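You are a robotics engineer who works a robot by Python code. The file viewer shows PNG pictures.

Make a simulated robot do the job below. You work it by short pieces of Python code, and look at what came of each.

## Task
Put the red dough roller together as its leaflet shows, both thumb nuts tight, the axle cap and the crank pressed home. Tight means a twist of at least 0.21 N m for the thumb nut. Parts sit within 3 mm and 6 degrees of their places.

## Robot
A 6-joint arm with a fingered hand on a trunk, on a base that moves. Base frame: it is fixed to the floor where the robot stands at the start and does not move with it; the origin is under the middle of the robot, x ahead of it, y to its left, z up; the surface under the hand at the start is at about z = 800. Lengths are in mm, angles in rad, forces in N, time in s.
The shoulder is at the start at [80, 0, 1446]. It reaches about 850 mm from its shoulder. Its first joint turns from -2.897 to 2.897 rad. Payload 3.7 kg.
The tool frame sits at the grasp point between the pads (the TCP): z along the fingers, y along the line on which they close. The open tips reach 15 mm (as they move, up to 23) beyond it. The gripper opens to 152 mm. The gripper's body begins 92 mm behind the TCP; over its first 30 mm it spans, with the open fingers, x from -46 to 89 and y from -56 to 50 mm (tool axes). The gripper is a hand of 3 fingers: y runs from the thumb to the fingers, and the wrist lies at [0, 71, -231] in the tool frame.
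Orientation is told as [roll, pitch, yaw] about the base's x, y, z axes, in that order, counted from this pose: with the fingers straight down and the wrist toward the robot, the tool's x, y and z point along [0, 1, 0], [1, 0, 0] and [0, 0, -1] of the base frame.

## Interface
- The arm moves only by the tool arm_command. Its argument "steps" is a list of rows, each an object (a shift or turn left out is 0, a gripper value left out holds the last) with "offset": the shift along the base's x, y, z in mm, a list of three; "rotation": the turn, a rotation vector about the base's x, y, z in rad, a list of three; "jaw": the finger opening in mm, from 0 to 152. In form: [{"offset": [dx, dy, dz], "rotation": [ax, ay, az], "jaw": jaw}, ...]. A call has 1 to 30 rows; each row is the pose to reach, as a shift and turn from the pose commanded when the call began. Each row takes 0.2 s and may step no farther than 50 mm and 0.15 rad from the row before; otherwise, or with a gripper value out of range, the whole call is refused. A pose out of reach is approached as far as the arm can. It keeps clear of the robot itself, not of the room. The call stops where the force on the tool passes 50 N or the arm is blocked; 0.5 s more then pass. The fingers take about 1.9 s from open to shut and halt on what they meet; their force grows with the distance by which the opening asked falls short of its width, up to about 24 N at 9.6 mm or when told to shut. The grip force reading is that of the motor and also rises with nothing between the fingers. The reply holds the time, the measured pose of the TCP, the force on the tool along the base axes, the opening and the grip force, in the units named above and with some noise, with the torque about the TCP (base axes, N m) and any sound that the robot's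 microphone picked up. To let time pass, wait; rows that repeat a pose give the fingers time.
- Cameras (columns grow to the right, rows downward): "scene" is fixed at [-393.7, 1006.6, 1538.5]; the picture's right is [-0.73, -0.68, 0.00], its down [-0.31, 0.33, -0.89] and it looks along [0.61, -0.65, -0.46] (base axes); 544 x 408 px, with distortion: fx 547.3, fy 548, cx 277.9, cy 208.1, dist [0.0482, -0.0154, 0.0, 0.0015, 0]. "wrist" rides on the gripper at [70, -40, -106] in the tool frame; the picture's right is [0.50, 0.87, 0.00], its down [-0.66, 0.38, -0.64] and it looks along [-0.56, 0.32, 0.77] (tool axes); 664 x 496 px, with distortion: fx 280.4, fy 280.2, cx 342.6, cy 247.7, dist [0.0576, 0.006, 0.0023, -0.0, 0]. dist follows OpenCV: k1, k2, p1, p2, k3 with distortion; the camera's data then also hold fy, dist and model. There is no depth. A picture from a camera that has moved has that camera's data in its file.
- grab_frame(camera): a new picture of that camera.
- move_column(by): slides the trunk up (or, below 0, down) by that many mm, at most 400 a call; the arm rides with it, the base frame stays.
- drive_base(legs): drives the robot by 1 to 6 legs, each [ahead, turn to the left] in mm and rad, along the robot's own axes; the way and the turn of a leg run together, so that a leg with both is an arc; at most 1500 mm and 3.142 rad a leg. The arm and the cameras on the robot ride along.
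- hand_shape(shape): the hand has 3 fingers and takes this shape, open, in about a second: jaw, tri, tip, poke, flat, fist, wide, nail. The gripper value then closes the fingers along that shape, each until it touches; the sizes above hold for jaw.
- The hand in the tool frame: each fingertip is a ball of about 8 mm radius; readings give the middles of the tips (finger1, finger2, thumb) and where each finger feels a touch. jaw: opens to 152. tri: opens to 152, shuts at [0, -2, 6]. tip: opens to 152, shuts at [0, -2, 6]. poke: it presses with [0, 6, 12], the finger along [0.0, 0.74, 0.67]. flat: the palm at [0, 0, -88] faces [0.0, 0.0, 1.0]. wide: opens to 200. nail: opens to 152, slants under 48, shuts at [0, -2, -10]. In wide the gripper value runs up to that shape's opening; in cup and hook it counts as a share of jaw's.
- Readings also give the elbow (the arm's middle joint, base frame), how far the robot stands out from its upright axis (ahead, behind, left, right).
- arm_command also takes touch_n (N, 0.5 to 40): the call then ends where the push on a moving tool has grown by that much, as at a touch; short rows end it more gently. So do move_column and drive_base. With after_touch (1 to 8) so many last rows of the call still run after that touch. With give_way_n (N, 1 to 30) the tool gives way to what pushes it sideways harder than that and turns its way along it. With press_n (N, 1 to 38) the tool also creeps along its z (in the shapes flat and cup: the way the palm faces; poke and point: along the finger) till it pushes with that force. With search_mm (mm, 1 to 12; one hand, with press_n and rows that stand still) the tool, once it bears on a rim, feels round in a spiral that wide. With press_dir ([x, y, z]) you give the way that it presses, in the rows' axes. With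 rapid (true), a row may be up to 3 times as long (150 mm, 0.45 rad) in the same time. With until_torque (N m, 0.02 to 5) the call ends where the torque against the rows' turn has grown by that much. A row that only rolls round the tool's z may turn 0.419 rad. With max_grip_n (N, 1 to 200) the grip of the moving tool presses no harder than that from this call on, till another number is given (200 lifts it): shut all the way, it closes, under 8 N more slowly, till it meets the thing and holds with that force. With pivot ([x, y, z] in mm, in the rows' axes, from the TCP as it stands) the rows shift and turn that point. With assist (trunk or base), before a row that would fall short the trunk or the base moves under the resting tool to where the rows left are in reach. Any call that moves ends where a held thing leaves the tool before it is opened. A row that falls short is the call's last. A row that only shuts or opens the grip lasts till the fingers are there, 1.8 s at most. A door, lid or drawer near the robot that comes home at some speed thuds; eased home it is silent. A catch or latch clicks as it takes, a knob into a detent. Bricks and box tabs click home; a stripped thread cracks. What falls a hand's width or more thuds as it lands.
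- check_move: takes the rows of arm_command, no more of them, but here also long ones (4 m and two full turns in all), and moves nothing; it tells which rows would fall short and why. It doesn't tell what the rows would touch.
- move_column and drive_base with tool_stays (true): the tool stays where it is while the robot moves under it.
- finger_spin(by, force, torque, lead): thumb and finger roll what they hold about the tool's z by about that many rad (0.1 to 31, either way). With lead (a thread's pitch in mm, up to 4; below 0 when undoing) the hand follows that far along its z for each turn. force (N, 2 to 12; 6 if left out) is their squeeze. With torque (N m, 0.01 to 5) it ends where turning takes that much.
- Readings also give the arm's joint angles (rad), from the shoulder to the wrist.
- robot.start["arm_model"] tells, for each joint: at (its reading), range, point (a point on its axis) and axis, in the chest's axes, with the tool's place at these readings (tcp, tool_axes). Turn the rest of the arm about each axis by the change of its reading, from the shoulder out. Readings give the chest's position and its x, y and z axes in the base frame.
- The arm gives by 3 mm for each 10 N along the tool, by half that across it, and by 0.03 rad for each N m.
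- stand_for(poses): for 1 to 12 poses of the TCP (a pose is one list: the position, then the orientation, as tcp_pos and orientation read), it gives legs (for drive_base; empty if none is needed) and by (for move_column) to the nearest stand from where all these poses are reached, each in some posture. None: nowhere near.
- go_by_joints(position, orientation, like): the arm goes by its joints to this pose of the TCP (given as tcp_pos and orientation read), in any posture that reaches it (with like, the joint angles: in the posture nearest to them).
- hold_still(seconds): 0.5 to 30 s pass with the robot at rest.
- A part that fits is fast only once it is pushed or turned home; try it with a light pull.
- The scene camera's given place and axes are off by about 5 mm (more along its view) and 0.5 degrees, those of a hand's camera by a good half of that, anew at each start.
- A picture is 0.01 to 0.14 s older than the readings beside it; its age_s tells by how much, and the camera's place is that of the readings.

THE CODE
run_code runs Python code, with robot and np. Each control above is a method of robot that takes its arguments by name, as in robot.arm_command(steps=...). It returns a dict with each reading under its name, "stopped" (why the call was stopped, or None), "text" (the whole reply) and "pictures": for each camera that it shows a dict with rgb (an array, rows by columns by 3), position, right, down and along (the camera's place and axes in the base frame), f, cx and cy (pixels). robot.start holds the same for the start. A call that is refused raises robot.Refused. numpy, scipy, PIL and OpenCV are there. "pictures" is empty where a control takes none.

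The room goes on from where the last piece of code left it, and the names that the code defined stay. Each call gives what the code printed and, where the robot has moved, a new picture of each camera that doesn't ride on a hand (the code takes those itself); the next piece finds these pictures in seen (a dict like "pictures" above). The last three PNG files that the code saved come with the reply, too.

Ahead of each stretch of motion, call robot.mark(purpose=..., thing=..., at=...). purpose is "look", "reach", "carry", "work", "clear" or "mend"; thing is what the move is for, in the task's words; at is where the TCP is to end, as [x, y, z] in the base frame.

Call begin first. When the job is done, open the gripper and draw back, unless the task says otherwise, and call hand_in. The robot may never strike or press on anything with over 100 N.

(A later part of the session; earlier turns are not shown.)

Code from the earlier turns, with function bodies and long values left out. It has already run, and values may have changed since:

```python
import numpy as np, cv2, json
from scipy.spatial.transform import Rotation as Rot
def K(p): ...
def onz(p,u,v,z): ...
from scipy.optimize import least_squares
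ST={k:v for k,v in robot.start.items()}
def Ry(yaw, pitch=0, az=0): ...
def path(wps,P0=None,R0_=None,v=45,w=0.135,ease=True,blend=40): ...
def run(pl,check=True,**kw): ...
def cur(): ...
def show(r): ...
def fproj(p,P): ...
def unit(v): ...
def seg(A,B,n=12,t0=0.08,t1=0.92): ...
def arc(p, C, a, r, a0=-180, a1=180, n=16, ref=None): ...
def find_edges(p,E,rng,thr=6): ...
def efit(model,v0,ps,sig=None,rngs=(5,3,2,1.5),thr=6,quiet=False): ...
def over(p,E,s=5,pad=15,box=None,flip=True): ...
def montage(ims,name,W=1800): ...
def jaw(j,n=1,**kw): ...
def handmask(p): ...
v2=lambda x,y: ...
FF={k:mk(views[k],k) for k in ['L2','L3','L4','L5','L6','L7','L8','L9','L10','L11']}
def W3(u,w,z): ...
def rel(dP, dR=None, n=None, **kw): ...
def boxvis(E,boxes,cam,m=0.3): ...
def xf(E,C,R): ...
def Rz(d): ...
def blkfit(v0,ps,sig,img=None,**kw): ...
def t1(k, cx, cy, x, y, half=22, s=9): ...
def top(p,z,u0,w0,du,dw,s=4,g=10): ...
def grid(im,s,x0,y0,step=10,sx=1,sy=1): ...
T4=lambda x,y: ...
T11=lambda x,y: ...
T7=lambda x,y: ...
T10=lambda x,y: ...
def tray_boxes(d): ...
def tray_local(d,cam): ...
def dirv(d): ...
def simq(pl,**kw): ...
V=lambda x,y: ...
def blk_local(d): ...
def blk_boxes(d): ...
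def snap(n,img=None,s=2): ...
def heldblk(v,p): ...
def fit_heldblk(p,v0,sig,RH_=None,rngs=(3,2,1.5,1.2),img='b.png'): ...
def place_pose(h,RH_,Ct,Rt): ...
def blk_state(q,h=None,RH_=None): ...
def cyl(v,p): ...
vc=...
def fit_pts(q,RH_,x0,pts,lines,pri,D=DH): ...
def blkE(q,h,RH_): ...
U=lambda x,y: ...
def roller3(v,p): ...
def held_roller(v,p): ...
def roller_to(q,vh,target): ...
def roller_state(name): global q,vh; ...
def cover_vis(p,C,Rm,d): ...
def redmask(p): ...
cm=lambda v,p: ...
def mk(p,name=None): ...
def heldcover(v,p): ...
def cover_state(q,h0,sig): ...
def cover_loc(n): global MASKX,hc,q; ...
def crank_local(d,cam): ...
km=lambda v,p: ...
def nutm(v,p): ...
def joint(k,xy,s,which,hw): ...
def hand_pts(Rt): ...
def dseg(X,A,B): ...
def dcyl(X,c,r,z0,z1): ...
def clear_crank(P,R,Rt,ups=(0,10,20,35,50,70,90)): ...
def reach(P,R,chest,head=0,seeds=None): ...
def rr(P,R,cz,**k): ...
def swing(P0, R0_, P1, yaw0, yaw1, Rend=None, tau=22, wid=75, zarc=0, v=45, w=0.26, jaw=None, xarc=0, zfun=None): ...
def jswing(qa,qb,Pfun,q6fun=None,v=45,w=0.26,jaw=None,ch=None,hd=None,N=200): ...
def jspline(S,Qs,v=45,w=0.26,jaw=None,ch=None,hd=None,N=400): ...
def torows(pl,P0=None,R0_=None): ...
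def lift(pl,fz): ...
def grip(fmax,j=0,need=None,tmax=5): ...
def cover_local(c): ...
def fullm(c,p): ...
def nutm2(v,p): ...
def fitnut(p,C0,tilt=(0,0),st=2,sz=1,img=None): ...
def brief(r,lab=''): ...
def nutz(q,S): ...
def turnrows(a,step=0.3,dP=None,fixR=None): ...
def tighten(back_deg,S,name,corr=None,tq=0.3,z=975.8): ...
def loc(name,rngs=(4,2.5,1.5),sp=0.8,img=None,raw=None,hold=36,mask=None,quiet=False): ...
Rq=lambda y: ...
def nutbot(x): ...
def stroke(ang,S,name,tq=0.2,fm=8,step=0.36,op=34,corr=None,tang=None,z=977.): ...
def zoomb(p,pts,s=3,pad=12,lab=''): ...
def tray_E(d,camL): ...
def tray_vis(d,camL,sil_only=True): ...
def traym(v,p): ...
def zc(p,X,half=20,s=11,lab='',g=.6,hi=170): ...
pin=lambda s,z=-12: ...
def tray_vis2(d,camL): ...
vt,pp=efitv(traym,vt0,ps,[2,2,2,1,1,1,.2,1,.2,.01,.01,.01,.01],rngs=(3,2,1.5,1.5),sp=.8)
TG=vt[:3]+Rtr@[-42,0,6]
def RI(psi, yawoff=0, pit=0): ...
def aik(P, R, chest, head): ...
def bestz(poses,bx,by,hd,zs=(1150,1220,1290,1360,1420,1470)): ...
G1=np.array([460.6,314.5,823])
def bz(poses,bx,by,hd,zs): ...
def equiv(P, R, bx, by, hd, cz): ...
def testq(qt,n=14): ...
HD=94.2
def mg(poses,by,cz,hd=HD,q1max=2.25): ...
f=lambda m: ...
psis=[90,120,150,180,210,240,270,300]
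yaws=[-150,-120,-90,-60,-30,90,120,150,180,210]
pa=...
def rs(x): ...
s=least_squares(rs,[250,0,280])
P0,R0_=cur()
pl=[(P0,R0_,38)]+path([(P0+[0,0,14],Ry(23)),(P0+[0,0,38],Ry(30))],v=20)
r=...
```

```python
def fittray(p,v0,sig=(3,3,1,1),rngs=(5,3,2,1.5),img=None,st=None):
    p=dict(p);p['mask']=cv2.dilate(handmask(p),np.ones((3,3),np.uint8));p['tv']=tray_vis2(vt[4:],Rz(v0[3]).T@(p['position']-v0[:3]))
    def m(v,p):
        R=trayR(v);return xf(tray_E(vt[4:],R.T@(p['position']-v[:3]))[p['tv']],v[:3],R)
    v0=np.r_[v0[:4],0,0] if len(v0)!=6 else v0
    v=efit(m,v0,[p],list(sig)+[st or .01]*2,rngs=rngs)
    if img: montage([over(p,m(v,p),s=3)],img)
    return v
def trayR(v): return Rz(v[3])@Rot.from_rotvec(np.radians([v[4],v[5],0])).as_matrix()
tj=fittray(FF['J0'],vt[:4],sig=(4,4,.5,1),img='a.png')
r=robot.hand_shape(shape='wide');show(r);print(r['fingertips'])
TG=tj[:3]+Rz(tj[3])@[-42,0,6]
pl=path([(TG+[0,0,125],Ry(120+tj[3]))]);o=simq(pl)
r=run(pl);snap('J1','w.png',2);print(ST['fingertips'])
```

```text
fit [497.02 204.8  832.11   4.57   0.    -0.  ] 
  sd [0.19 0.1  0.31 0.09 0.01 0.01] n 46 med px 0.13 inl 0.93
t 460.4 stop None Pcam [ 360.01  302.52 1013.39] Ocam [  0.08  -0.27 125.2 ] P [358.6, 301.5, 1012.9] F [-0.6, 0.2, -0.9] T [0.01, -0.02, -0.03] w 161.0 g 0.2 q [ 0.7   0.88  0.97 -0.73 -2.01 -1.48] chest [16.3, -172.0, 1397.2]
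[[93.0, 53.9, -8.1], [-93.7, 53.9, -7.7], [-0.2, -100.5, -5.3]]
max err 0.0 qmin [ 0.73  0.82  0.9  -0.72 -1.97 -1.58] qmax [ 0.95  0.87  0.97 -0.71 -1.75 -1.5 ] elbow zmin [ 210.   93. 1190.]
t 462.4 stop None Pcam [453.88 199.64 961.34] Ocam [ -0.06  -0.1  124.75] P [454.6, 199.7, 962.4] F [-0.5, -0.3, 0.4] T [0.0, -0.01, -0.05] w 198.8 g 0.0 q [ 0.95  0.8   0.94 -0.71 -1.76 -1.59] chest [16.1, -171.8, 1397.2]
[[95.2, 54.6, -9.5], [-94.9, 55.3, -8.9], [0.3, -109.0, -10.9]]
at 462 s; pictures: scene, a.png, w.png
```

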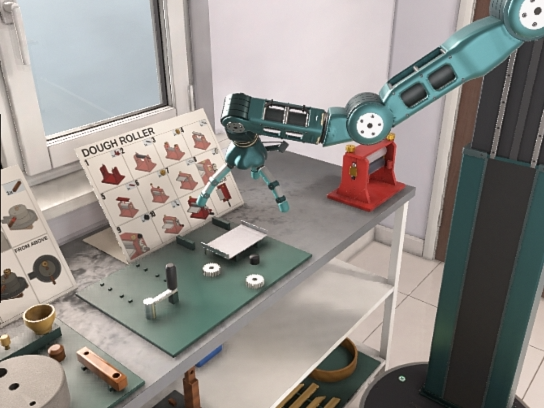

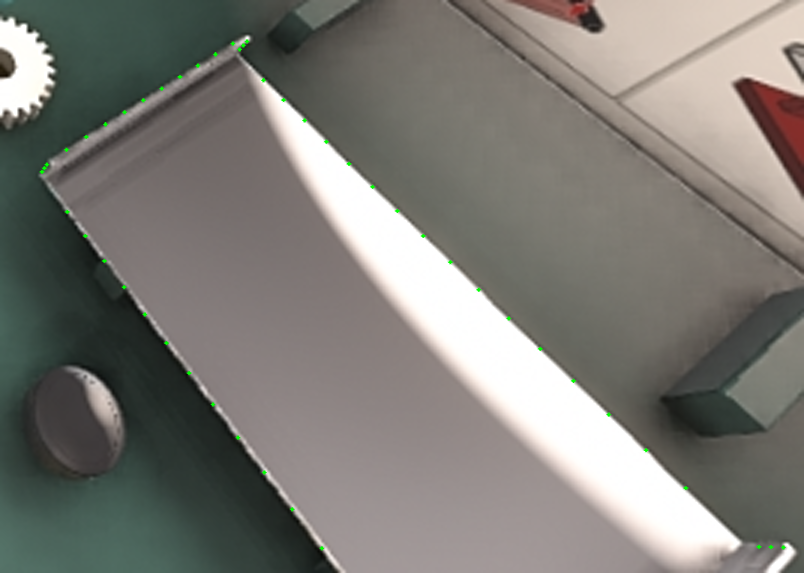

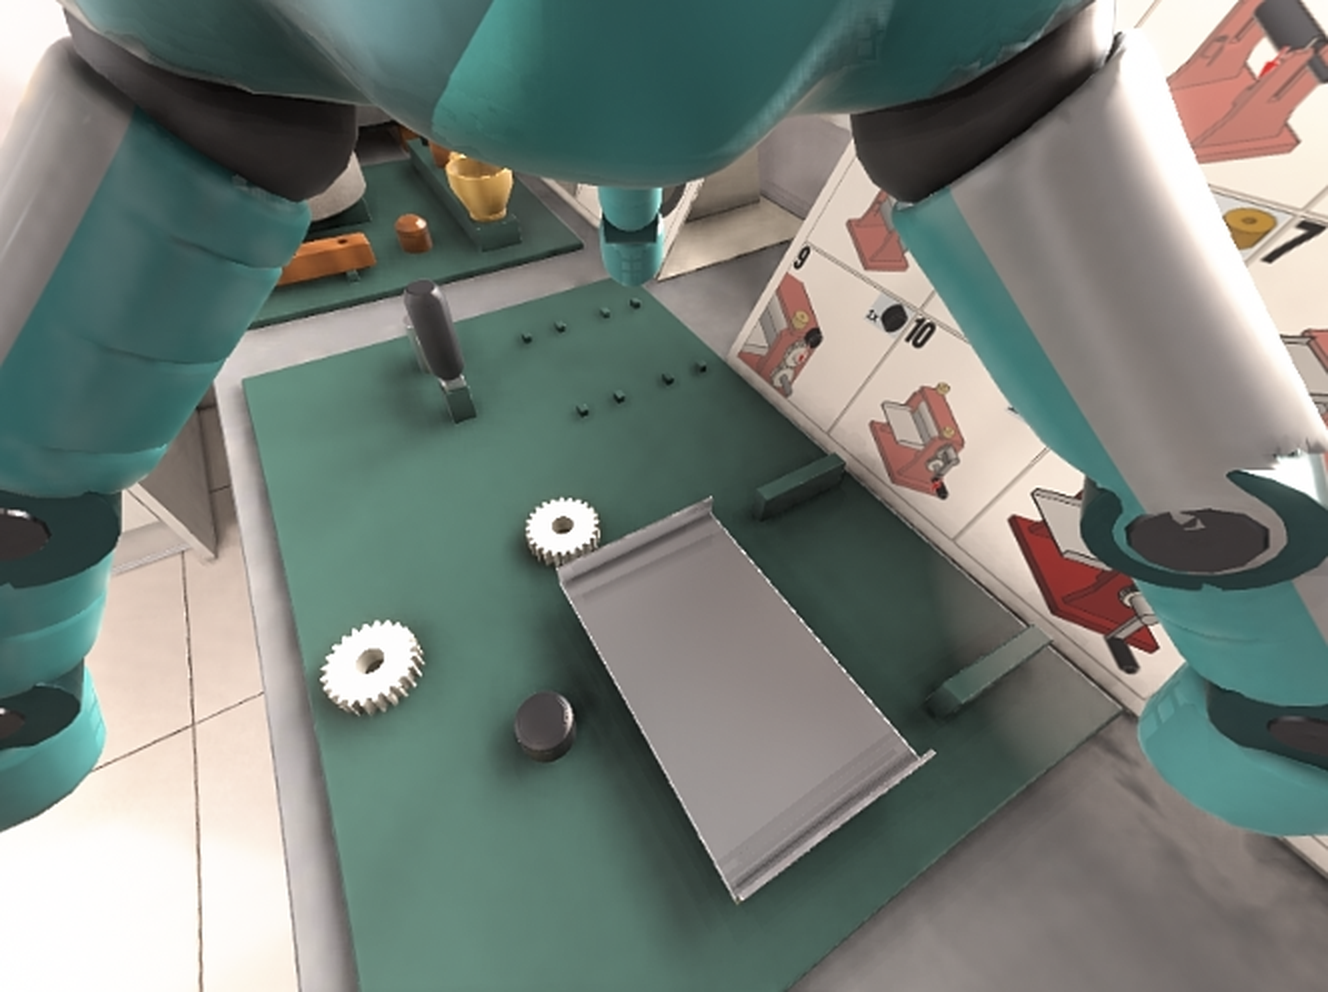

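```python
tj=fittray(FF['J1'],tj,sig=(4,4,.5,1),img='a.png');Rtr=trayR(tj)
vcj=efit(cyl,vc,[FF['J1']],[3,3,.4,.2,1]);print('cap in tray',Rtr.T@(vcj[:3]-tj[:3]))
r=robot.move_column(by=-88);show(r)
TG=tj[:3]+Rtr@[-37,-1,5.4]
P0,R0_=cur();pl=path([(TG+[0,0,18],Ry(120+tj[3]),184)],v=15);o=simq(pl);r=run(pl);print(ST['fingertips'])
snap('J2','w.png',2)
```

```text
fit [496.73 203.67 831.92   4.47  -0.    -0.  ] 
  sd [0.06 0.04 0.21 0.04 0.01 0.01] n 94 med px 0.19 inl 0.90
fit [417.51 215.59 824.29  12.28 808.03] 
  sd [0.07 0.17 0.37 0.07 0.65] n 36 med px 0.14 inl 0.86
cap in tray [-78.05  18.06  -7.63]
t 464.1 stop None Pcam [453.37 198.75 874.5 ] Ocam [ -0.02   0.03 124.66] P [453.1, 198.9, 875.5] F [0.2, -0.5, -0.4] T [0.0, 0.03, -0.01] w 198.8 g 0.0 q [ 0.95  0.8   0.94 -0.71 -1.76 -1.59] chest [16.0, -172.4, 1309.9]
max err 0.0 qmin [ 0.96  0.82  0.78 -0.71 -1.74 -1.57] qmax [ 0.96  0.84  0.88 -0.7  -1.67 -1.52] elbow zmin [ 215.   85. 1102.]
t 465.1 stop None Pcam [460.53 200.88 855.67] Ocam [ -0.07   0.02 124.28] P [459.3, 199.8, 854.7] F [-0.3, -0.3, 0.4] T [-0.01, 0.0, 0.01] w 187.0 g 4.2 q [ 0.96  0.83  0.8  -0.7  -1.68 -1.52] chest [16.2, -172.2, 1309.9]
[[86.0, 48.7, -3.6], [-84.9, 48.5, -3.7], [0.3, -99.4, -3.8]]
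at 465 s; pictures: scene, a.png, w.png
```

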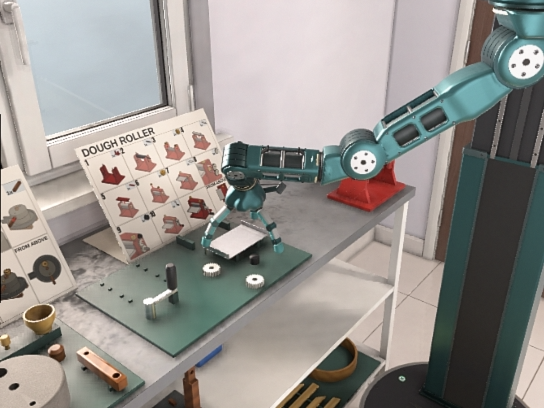

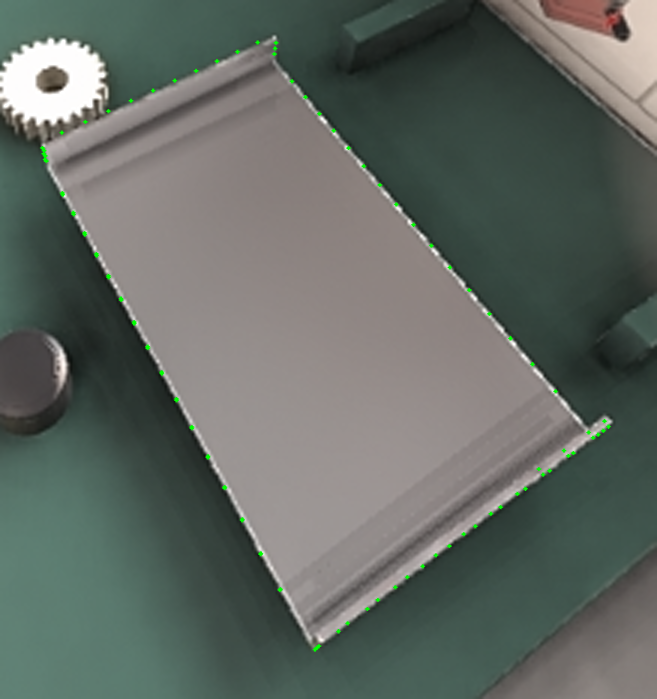

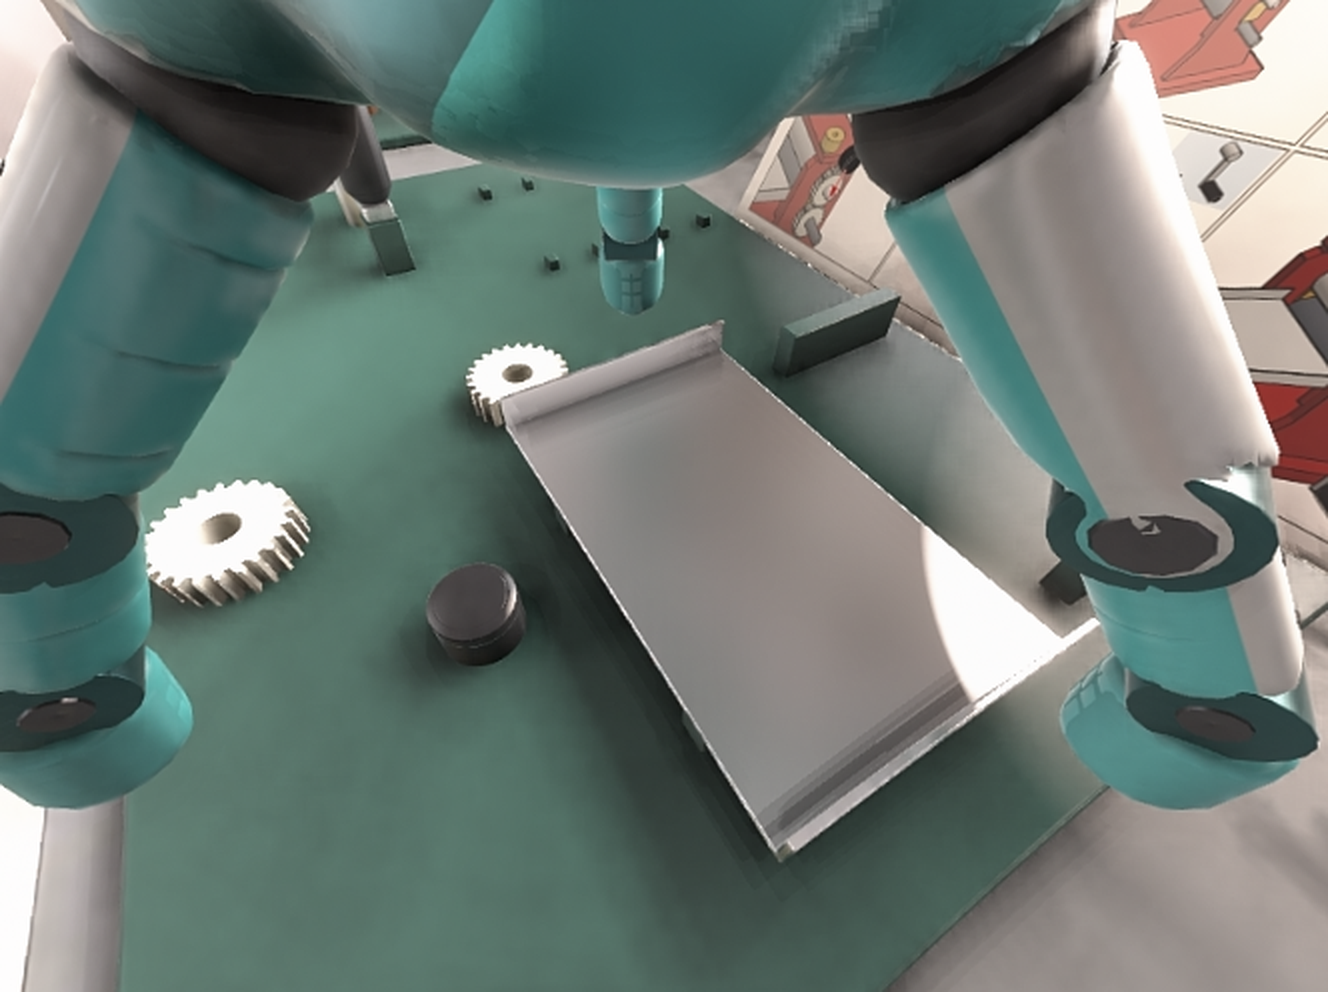

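```python
print(joint('J2',(58,715),2,'f',9.5),joint('J2',(1215,720),2,'t',10),joint('J2',(1152,545),2,'t',11.5),joint('J1',(1300,740),2,'t',10))
t2=fittray(FF['J2'],tj,sig=(4,4,1.5,1),img='a.png');Rtr=trayR(t2);Pt,Rt=FF['J2']['tool'];print('tcp in tray',Rtr.T@(Pt-t2[:3]))
```

```text
[ 93.69 -29.05] [ 96.43 -30.05] [ 74.93 -56.67] [102.49 -32.89]
fit [497.19 204.47 833.37   4.53  -0.    -0.  ] 
  sd [0.05 0.03 0.1  0.03 0.01 0.01] n 94 med px 0.26 inl 0.82
tcp in tray [-36.83  -0.68  22.3 ]
at 465 s; pictures: a.png
```

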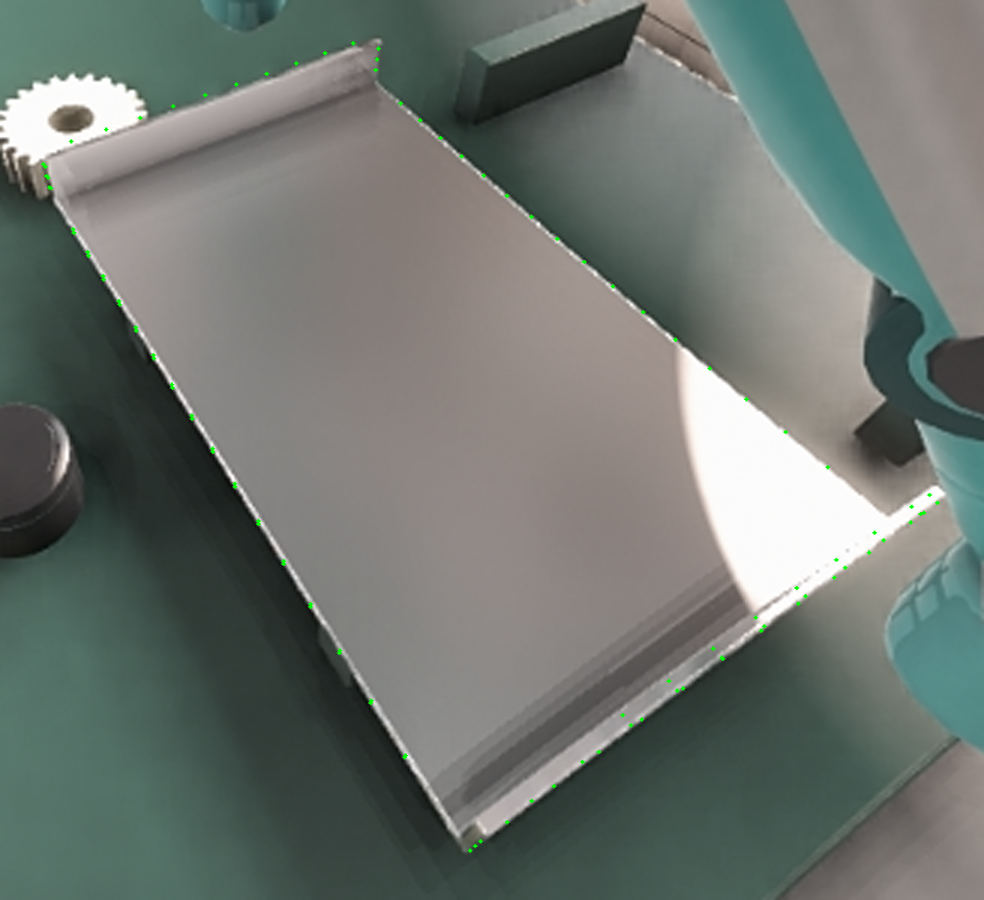

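```python
def fittray2(p,v0,sig=(3,3,1.5,1),st=None,img=None,starts=None):
    p=dict(p);p['mask']=cv2.dilate(handmask(p),np.ones((3,3),np.uint8));p['tv']=tray_vis2(vt[4:],trayR(v0).T@(p['position']-v0[:3]))
    def m(v,p):
        R=trayR(v);return xf(tray_E(vt[4:],R.T@(p['position']-v[:3]))[p['tv']],v[:3],R)
    res=[];d=unit(v0[:3]-p['position'])
    for s in starts or (-3,-1.5,0,1.5,3):
        v=efit(m,v0+np.r_[d*s,0,0,0],[p],list(sig)+[st or .01]*2,rngs=(2.5,1.5,1.5),quiet=True)
        E=m(v,p);uv,n,ok=find_edges(p,E,1.5,5);dd=np.abs(((uv-fproj(p,E[:,:3]))*n).sum(1));res.append((np.mean(np.where(ok,np.minimum(dd,.7),.7)),v))
    res.sort(key=lambda x:x[0])
    for c,v in res[:3]: print('  %.3f'%c,v)
    v=res[0][1]
    if img: montage([over(p,m(v,p),s=3)],img)
    return v
t2=fittray2(FF['J2'],t2*[1,1,1,1,0,0],img='a.png');Rtr=trayR(t2);print('tcp in tray',Rtr.T@(Pt-t2[:3]))
vcj2=efit(cyl,vcj,[FF['J2']],[3,3,2,.03,1])
```

```text
0.353 [497.19 204.47 833.38   4.53   0.    -0.  ]
  0.353 [497.18 204.47 833.39   4.53   0.    -0.  ]
  0.355 [497.19 204.47 833.38   4.53   0.    -0.  ]
tcp in tray [-36.82  -0.68  22.29]
fit [417.99 216.36 825.22  12.29 809.33] 
  sd [0.07 0.36 0.5  0.03 0.69] n 36 med px 0.19 inl 0.83
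at 465 s; pictures: a.png
```

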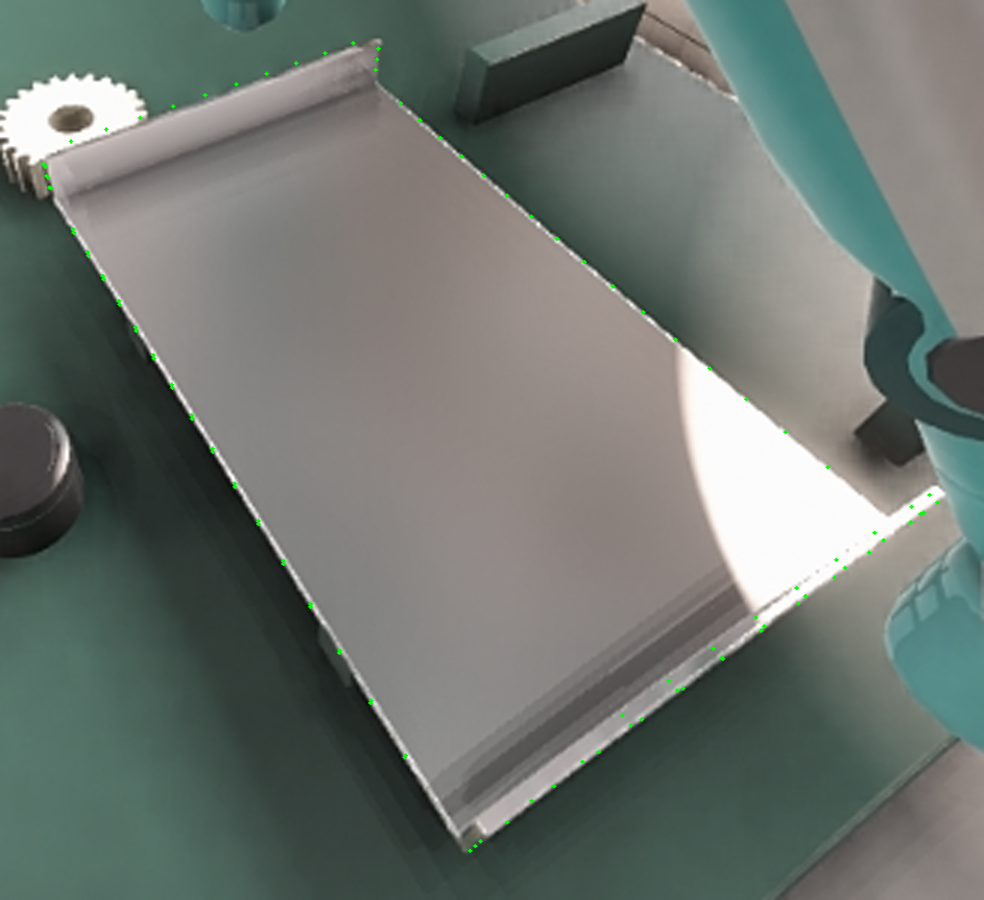

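```python
r=rel([0,0,-16.8],n=3,touch_n=2.5)
snap('J3','w.png',2)
t3=fittray2(FF['J3'],t2,img='a.png');Rtr=trayR(t3);Pt,Rt=FF['J3']['tool'];print('tcp in tray',Rtr.T@(Pt-t3[:3]));print(ST['fingertips'])
vcj3=efit(cyl,vcj2,[FF['J3']],[3,3,2,.03,1])
```

```text
t 466.2 stop None Pcam [459.98 200.25 837.44] Ocam [ -0.06  -0.09 124.29] P [458.3, 200.7, 837.8] F [0.5, 0.2, -0.5] T [-0.01, 0.0, -0.01] w 183.8 g 0.1 q [ 0.96  0.84  0.71 -0.7  -1.62 -1.47] chest [16.1, -172.2, 1309.9]
  0.393 [496.7  203.57 831.49   4.55   0.    -0.  ]
  0.393 [496.7  203.56 831.47   4.55   0.    -0.  ]
  0.394 [496.7  203.56 831.48   4.55   0.    -0.  ]
tcp in tray [-36.86  -0.39   5.95]
[[85.8, 50.2, -4.3], [-86.5, 49.8, -3.6], [0.0, -100.5, -4.6]]
fit [417.57 214.39 825.16  12.3  809.81] 
  sd [0.05 0.33 0.41 0.03 0.57] n 35 med px 0.17 inl 0.89
at 466 s; pictures: scene, w.png, a.png
```

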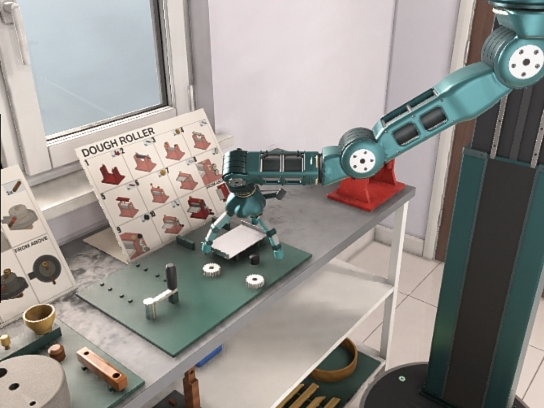

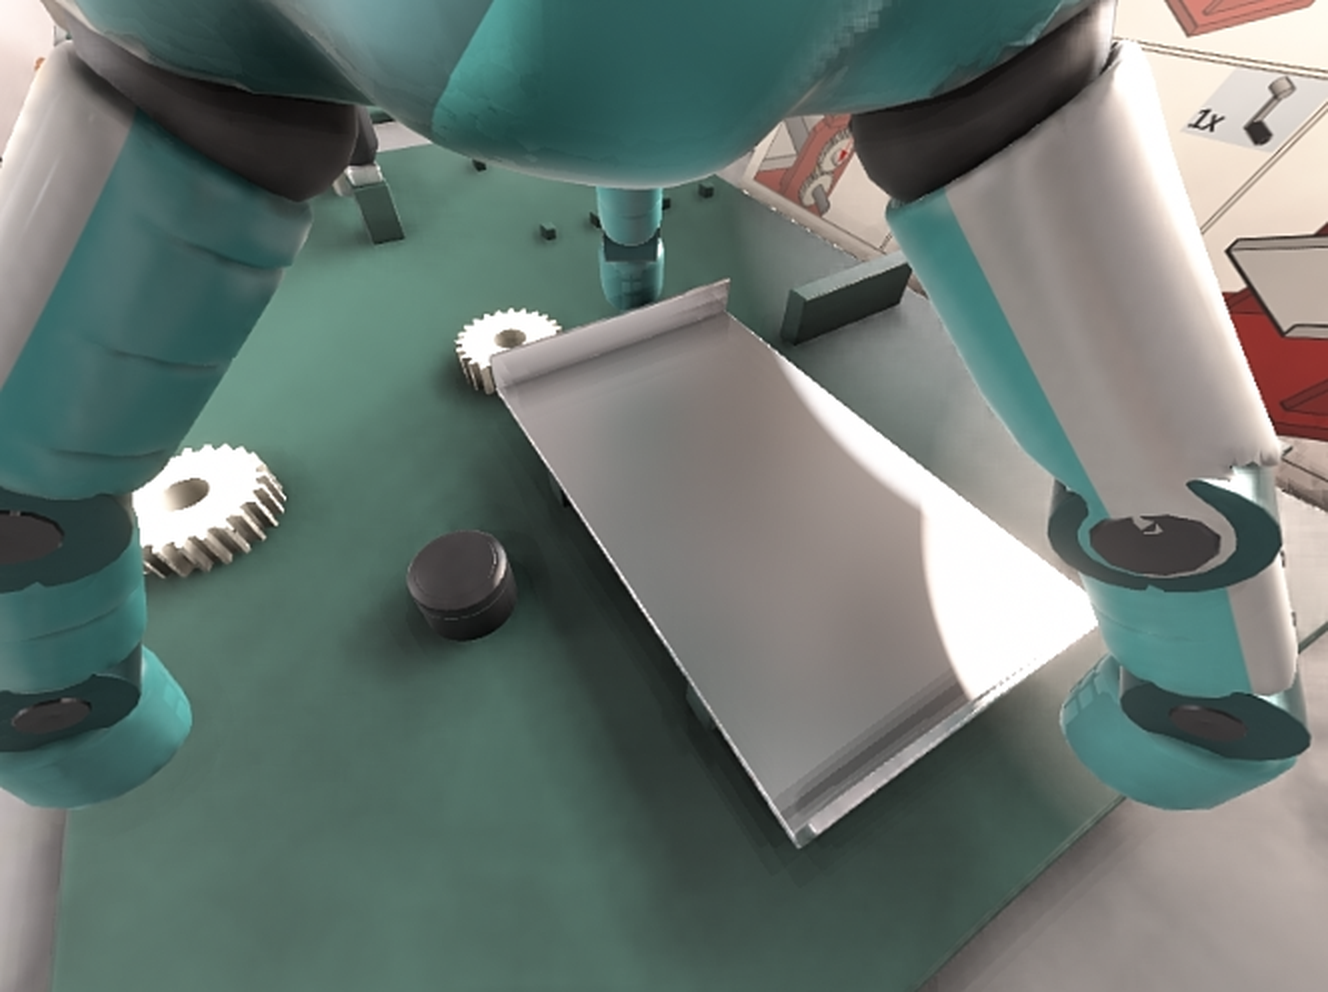

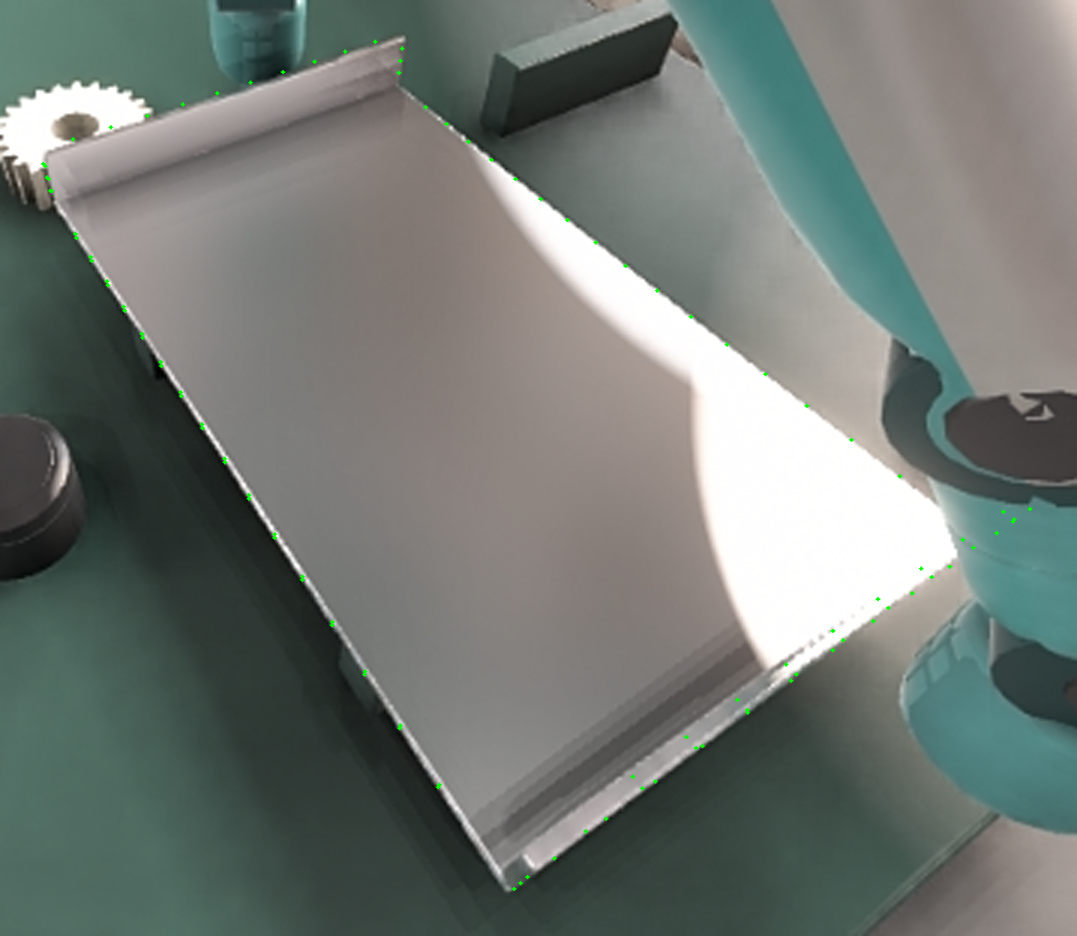

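```python
p=FF['J3'];Pt,Rt=p['tool'];tips=np.array(ST['fingertips'])@Rt.T+Pt;print((tips-t3[:3])@Rtr)
E=np.vstack([arc(p,T,T-p['position'],8,n=24) for T in tips]+[xf(seg((13,s*73.6,-1),(13,s*73.6,12.6),8,0,1),t3[:3],Rtr) for s in (1,-1)])
montage([over(p,E,s=2.6,box=(0,0,664,496))],'a.png')
```

```text
[[-136.27    0.62   10.25]
 [  13.53   85.75    9.72]
 [  13.    -87.66   10.4 ]]
code15:4: RuntimeWarning: invalid value encountered in divide
  def unit(v): v=np.array(v,float); return v/np.linalg.norm(v)
at 466 s; pictures: a.png
```

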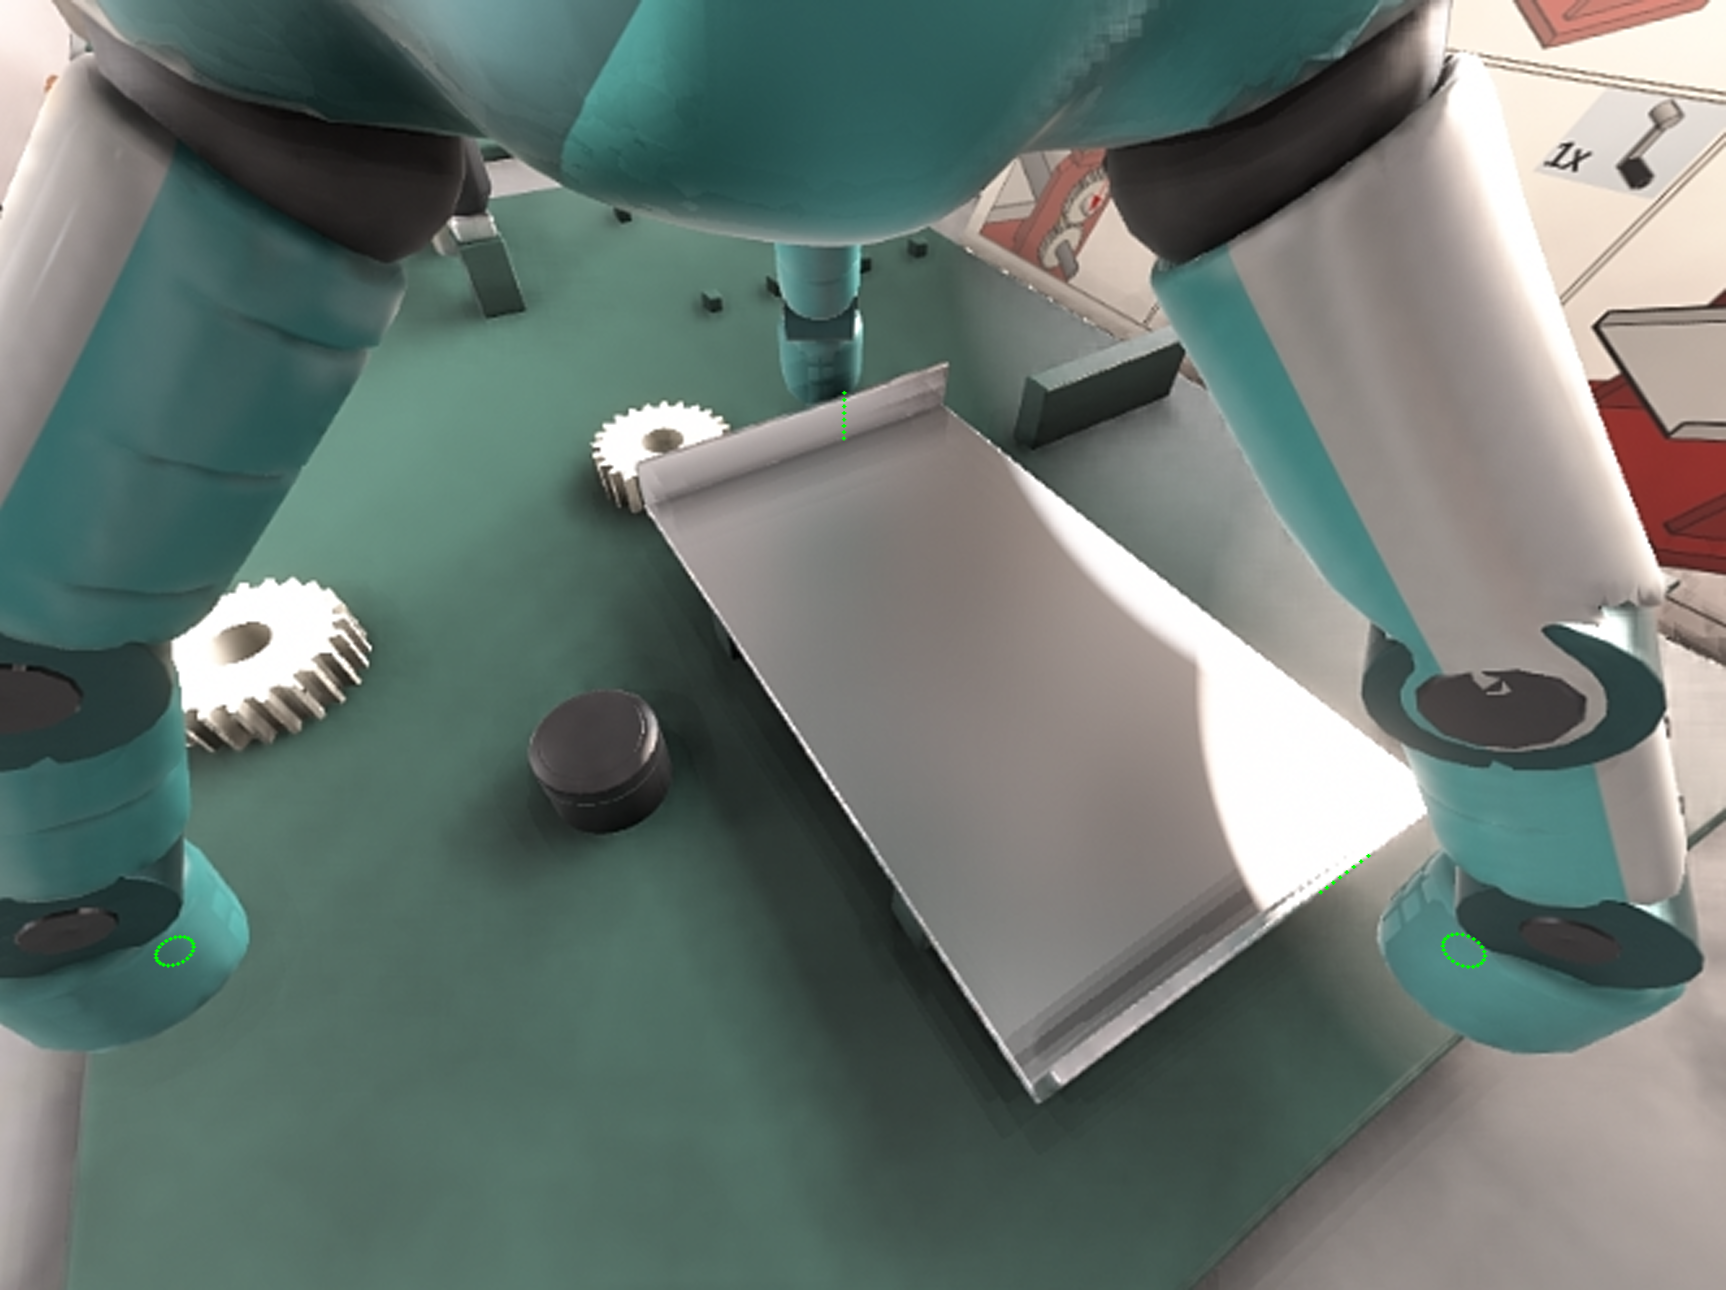

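```python
r=jaw(30,max_grip_n=15)
snap('J4','w.png',2)
p=FF['J4'];t4=fittray2(p,t3,st=1,starts=(-1.5,0,1.5));Rtr=trayR(t4);Pt,Rt=p['tool'];print('tcp in tray',Rtr.T@(Pt-t4[:3]))
tips=np.array(ST['fingertips'])@Rt.T+Pt;print((tips-t4[:3])@Rtr)
```

```text
t 468.1 stop None Pcam [460.99 201.02 837.44] Ocam [ -0.06   0.04 124.24] P [459.4, 199.2, 838.9] F [-0.1, 0.2, 1.0] T [0.01, 0.01, 0.01] w 137.2 g 0.0 q [ 0.96  0.85  0.7  -0.7  -1.62 -1.47] chest [16.2, -172.3, 1309.9]
   > mean force: [0.26, 0.33, 0.4]
tips [[40.7, 24.1, 6.3], [-84.6, 48.7, -2.4], [-0.6, -96.7, -1.2]]
  0.353 [497.43 203.79 830.87   4.51   0.16  -1.03]
  0.354 [497.43 203.8  830.84   4.51   0.17  -1.05]
  0.354 [497.39 203.78 830.95   4.5    0.15  -0.96]
tcp in tray [-36.24  -0.32   7.38]
[[-83.63   0.43   1.84]
 [ 13.15  83.91   8.66]
 [ 12.21 -84.01   8.13]]
at 469 s; pictures: scene, w.png
```

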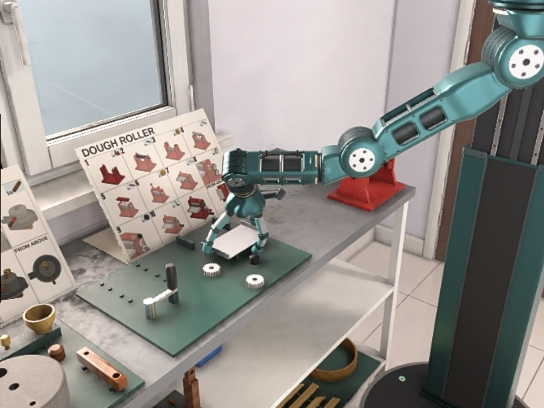

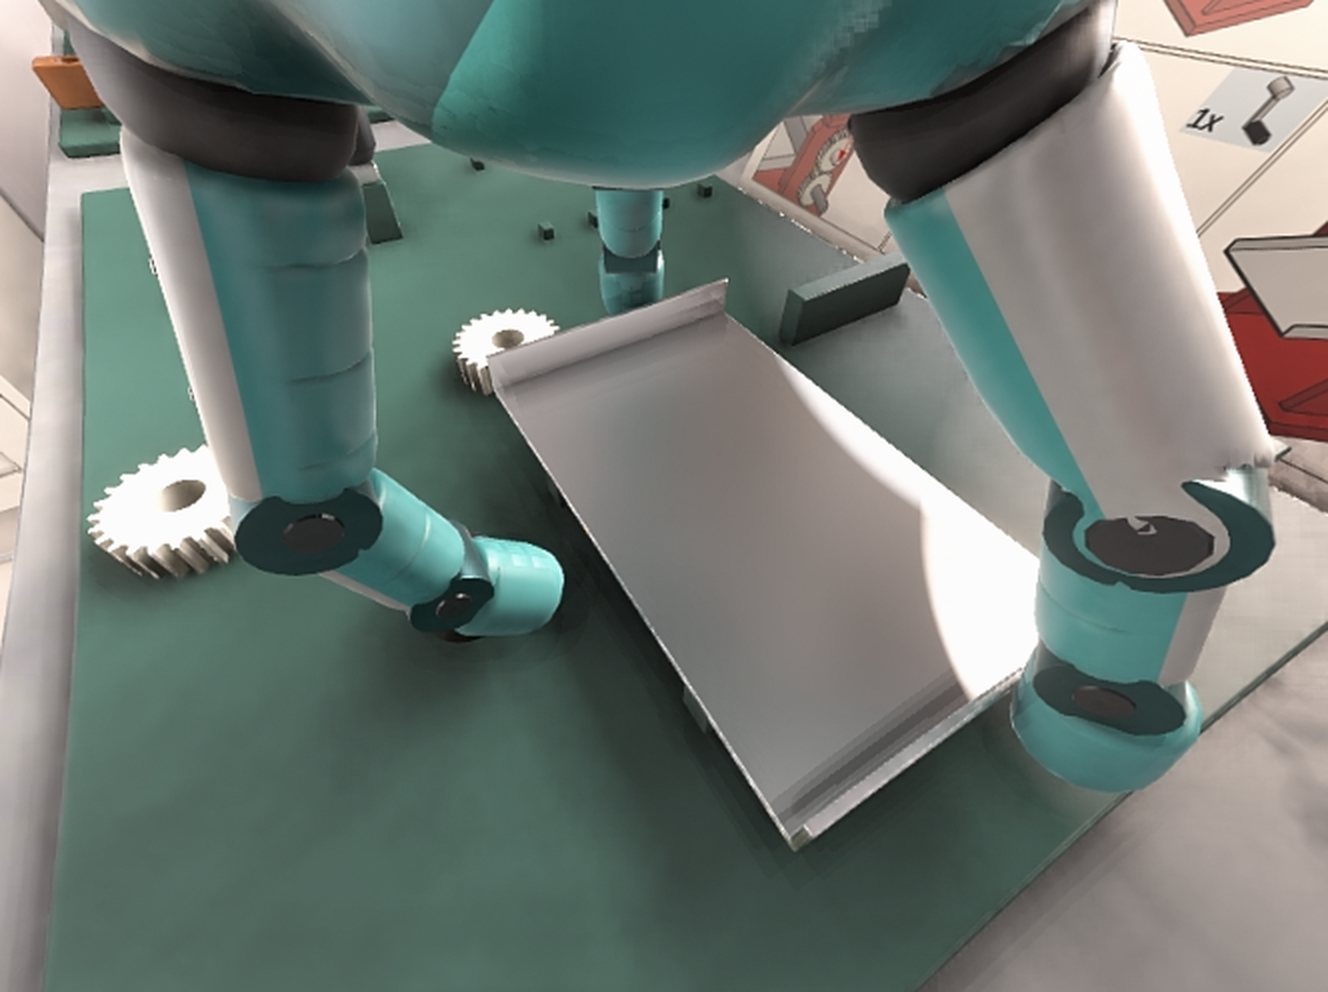

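```python
print(robot.check_move(steps=[{}])['text'])
def tipsnow():
    t=robot.check_move(steps=[{}])['text'];return np.array(eval(t.split('(base frame): ')[1].split('\n')[0]))
T=np.mean([tipsnow() for i in range(4)],0);P0,R0_=cur();print((T-P0)@R0_,(T-t4[:3])@Rtr)
```

```text
every row is in reach
fingertips at the last pose, as now bent (base frame): [[432.0, 199.0, 832.0], [501.0, 287.0, 839.0], [512.0, 125.0, 837.0]]
[[ 25.05  15.11   5.55]
 [-81.49  49.08  -1.4 ]
 [  0.49 -91.08   0.77]] [[-65.57   0.37   2.3 ]
 [ 10.24  82.69   7.71]
 [  8.45 -79.67   6.21]]
at 469 s; pictures: scene
```

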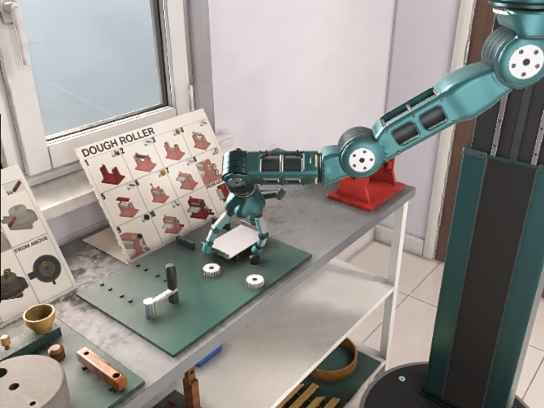

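```python
r=jaw(9,n=2,max_grip_n=15)
snap('J5','w.png',2)
p=FF['J5'];t5=fittray2(p,t4,st=1,starts=(-1.5,0,1.5));Rtr=trayR(t5);Pt,Rt=p['tool'];print('tcp in tray',Rtr.T@(Pt-t5[:3]))
tips=np.array(ST['fingertips'])@Rt.T+Pt;print((tips-t5[:3])@Rtr)
```

```text
t 469.4 stop None Pcam [461.62 199.88 840.53] Ocam [ -0.06   0.5  124.2 ] P [461.0, 199.2, 838.8] F [1.4, -3.1, 3.1] T [-0.27, -0.08, 0.01] w 113.9 g 15.2 q [ 0.96  0.85  0.7  -0.7  -1.62 -1.47] chest [16.0, -172.5, 1311.0]
   > mean force: [1.49, -2.18, 2.78]
   > touch: [[10.9, 1.7, 8.2], [-80.1, 44.0, -5.3], [-1.6, -81.2, -4.0]]
tips [[12.0, 6.9, -0.2], [-84.4, 49.8, -1.0], [0.0, -87.0, 3.3]]
  0.503 [496.11 202.98 833.07   3.47   0.95  -0.47]
  0.523 [496.31 203.34 832.71   3.74   1.26  -0.66]
  0.537 [496.9  204.92 830.92   3.91   1.36  -2.16]
tcp in tray [-34.55  -0.88   7.75]
[[-48.39  -1.08   8.  ]
 [ 12.54  85.06   6.6 ]
 [  9.91 -75.72   6.09]]
at 469 s; pictures: scene, w.png
```

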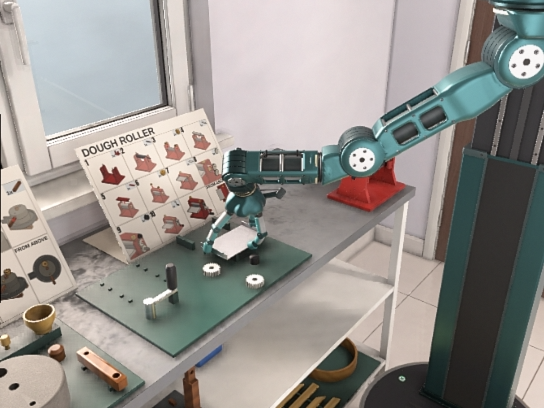

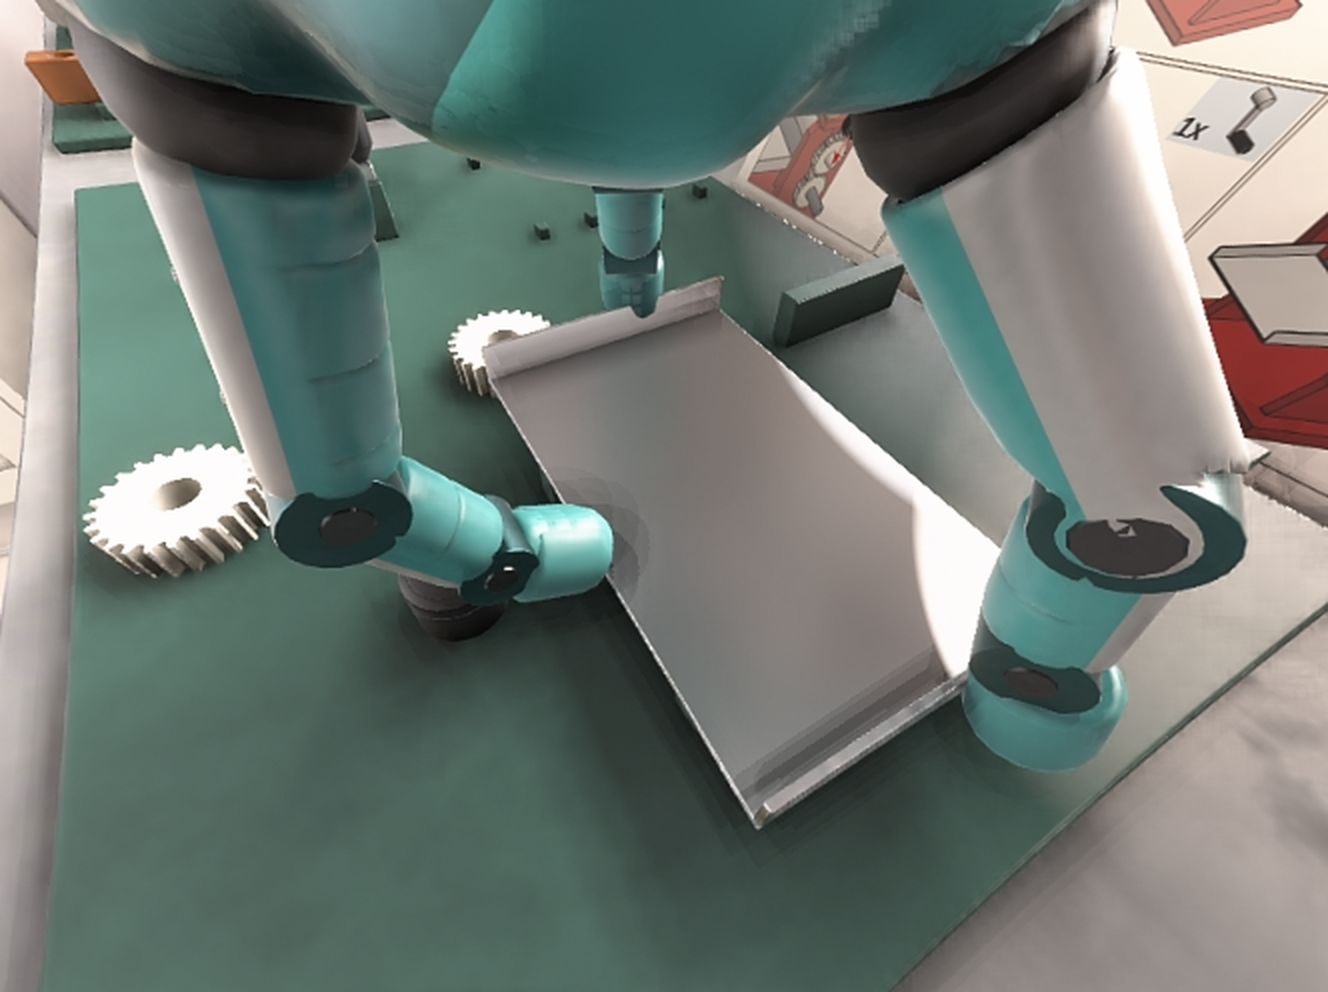

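```python
robot.mark(purpose='mend',thing='tray',at=(cur()[0]-[0,0,4.5]).round().tolist())
r=robot.arm_command(steps=[{'jaw':26},{'offset':[0,0,-2]},{'offset':[0,0,-4]}],max_grip_n=1.5);show(r);print(r['fingertips'])
snap('J6','w.png',2)
p=FF['J6'];t6=fittray2(p,t5*[1,1,1,1,0,0],st=.5,img='a.png');Rtr=trayR(t6);Pt,Rt=p['tool'];print('tcp in tray',Rtr.T@(Pt-t6[:3]))
T=np.mean([tipsnow() for i in range(4)],0);print((T-Pt)@Rt,(T-t6[:3])@Rtr)
```

```text
t 471.7 stop None Pcam [461.35 199.75 837.28] Ocam [ -0.14   0.71 124.04] P [462.0, 199.6, 836.9] F [-0.6, -2.8, 7.9] T [-0.06, -0.36, -0.08] w 119.9 g 1.5 q [ 0.96  0.86  0.66 -0.71 -1.61 -1.45] chest [14.9, -172.3, 1310.2]
   > touch: [-, [-80.6, 43.6, -7.0], [-2.8, -81.2, -3.9]]
[[24.5, 14.2, 6.3], [-85.2, 49.3, -1.9], [-0.4, -87.6, 3.0]]
  0.415 [495.32 202.72 833.42   3.09   0.49   0.86]
  0.417 [495.31 202.72 833.42   3.09   0.47   0.86]
  0.432 [495.27 202.53 833.54   3.08   0.45   0.96]
tcp in tray [-34.13  -1.11   3.36]
[[ 26.15  15.65   9.02]
 [-83.64  51.21   0.85]
 [  0.7  -86.04   7.34]] [[-64.39  -1.3   -6.38]
 [ 11.29  85.81   2.02]
 [  9.67 -75.37  -1.64]]
at 472 s; pictures: scene, w.png, a.png
```

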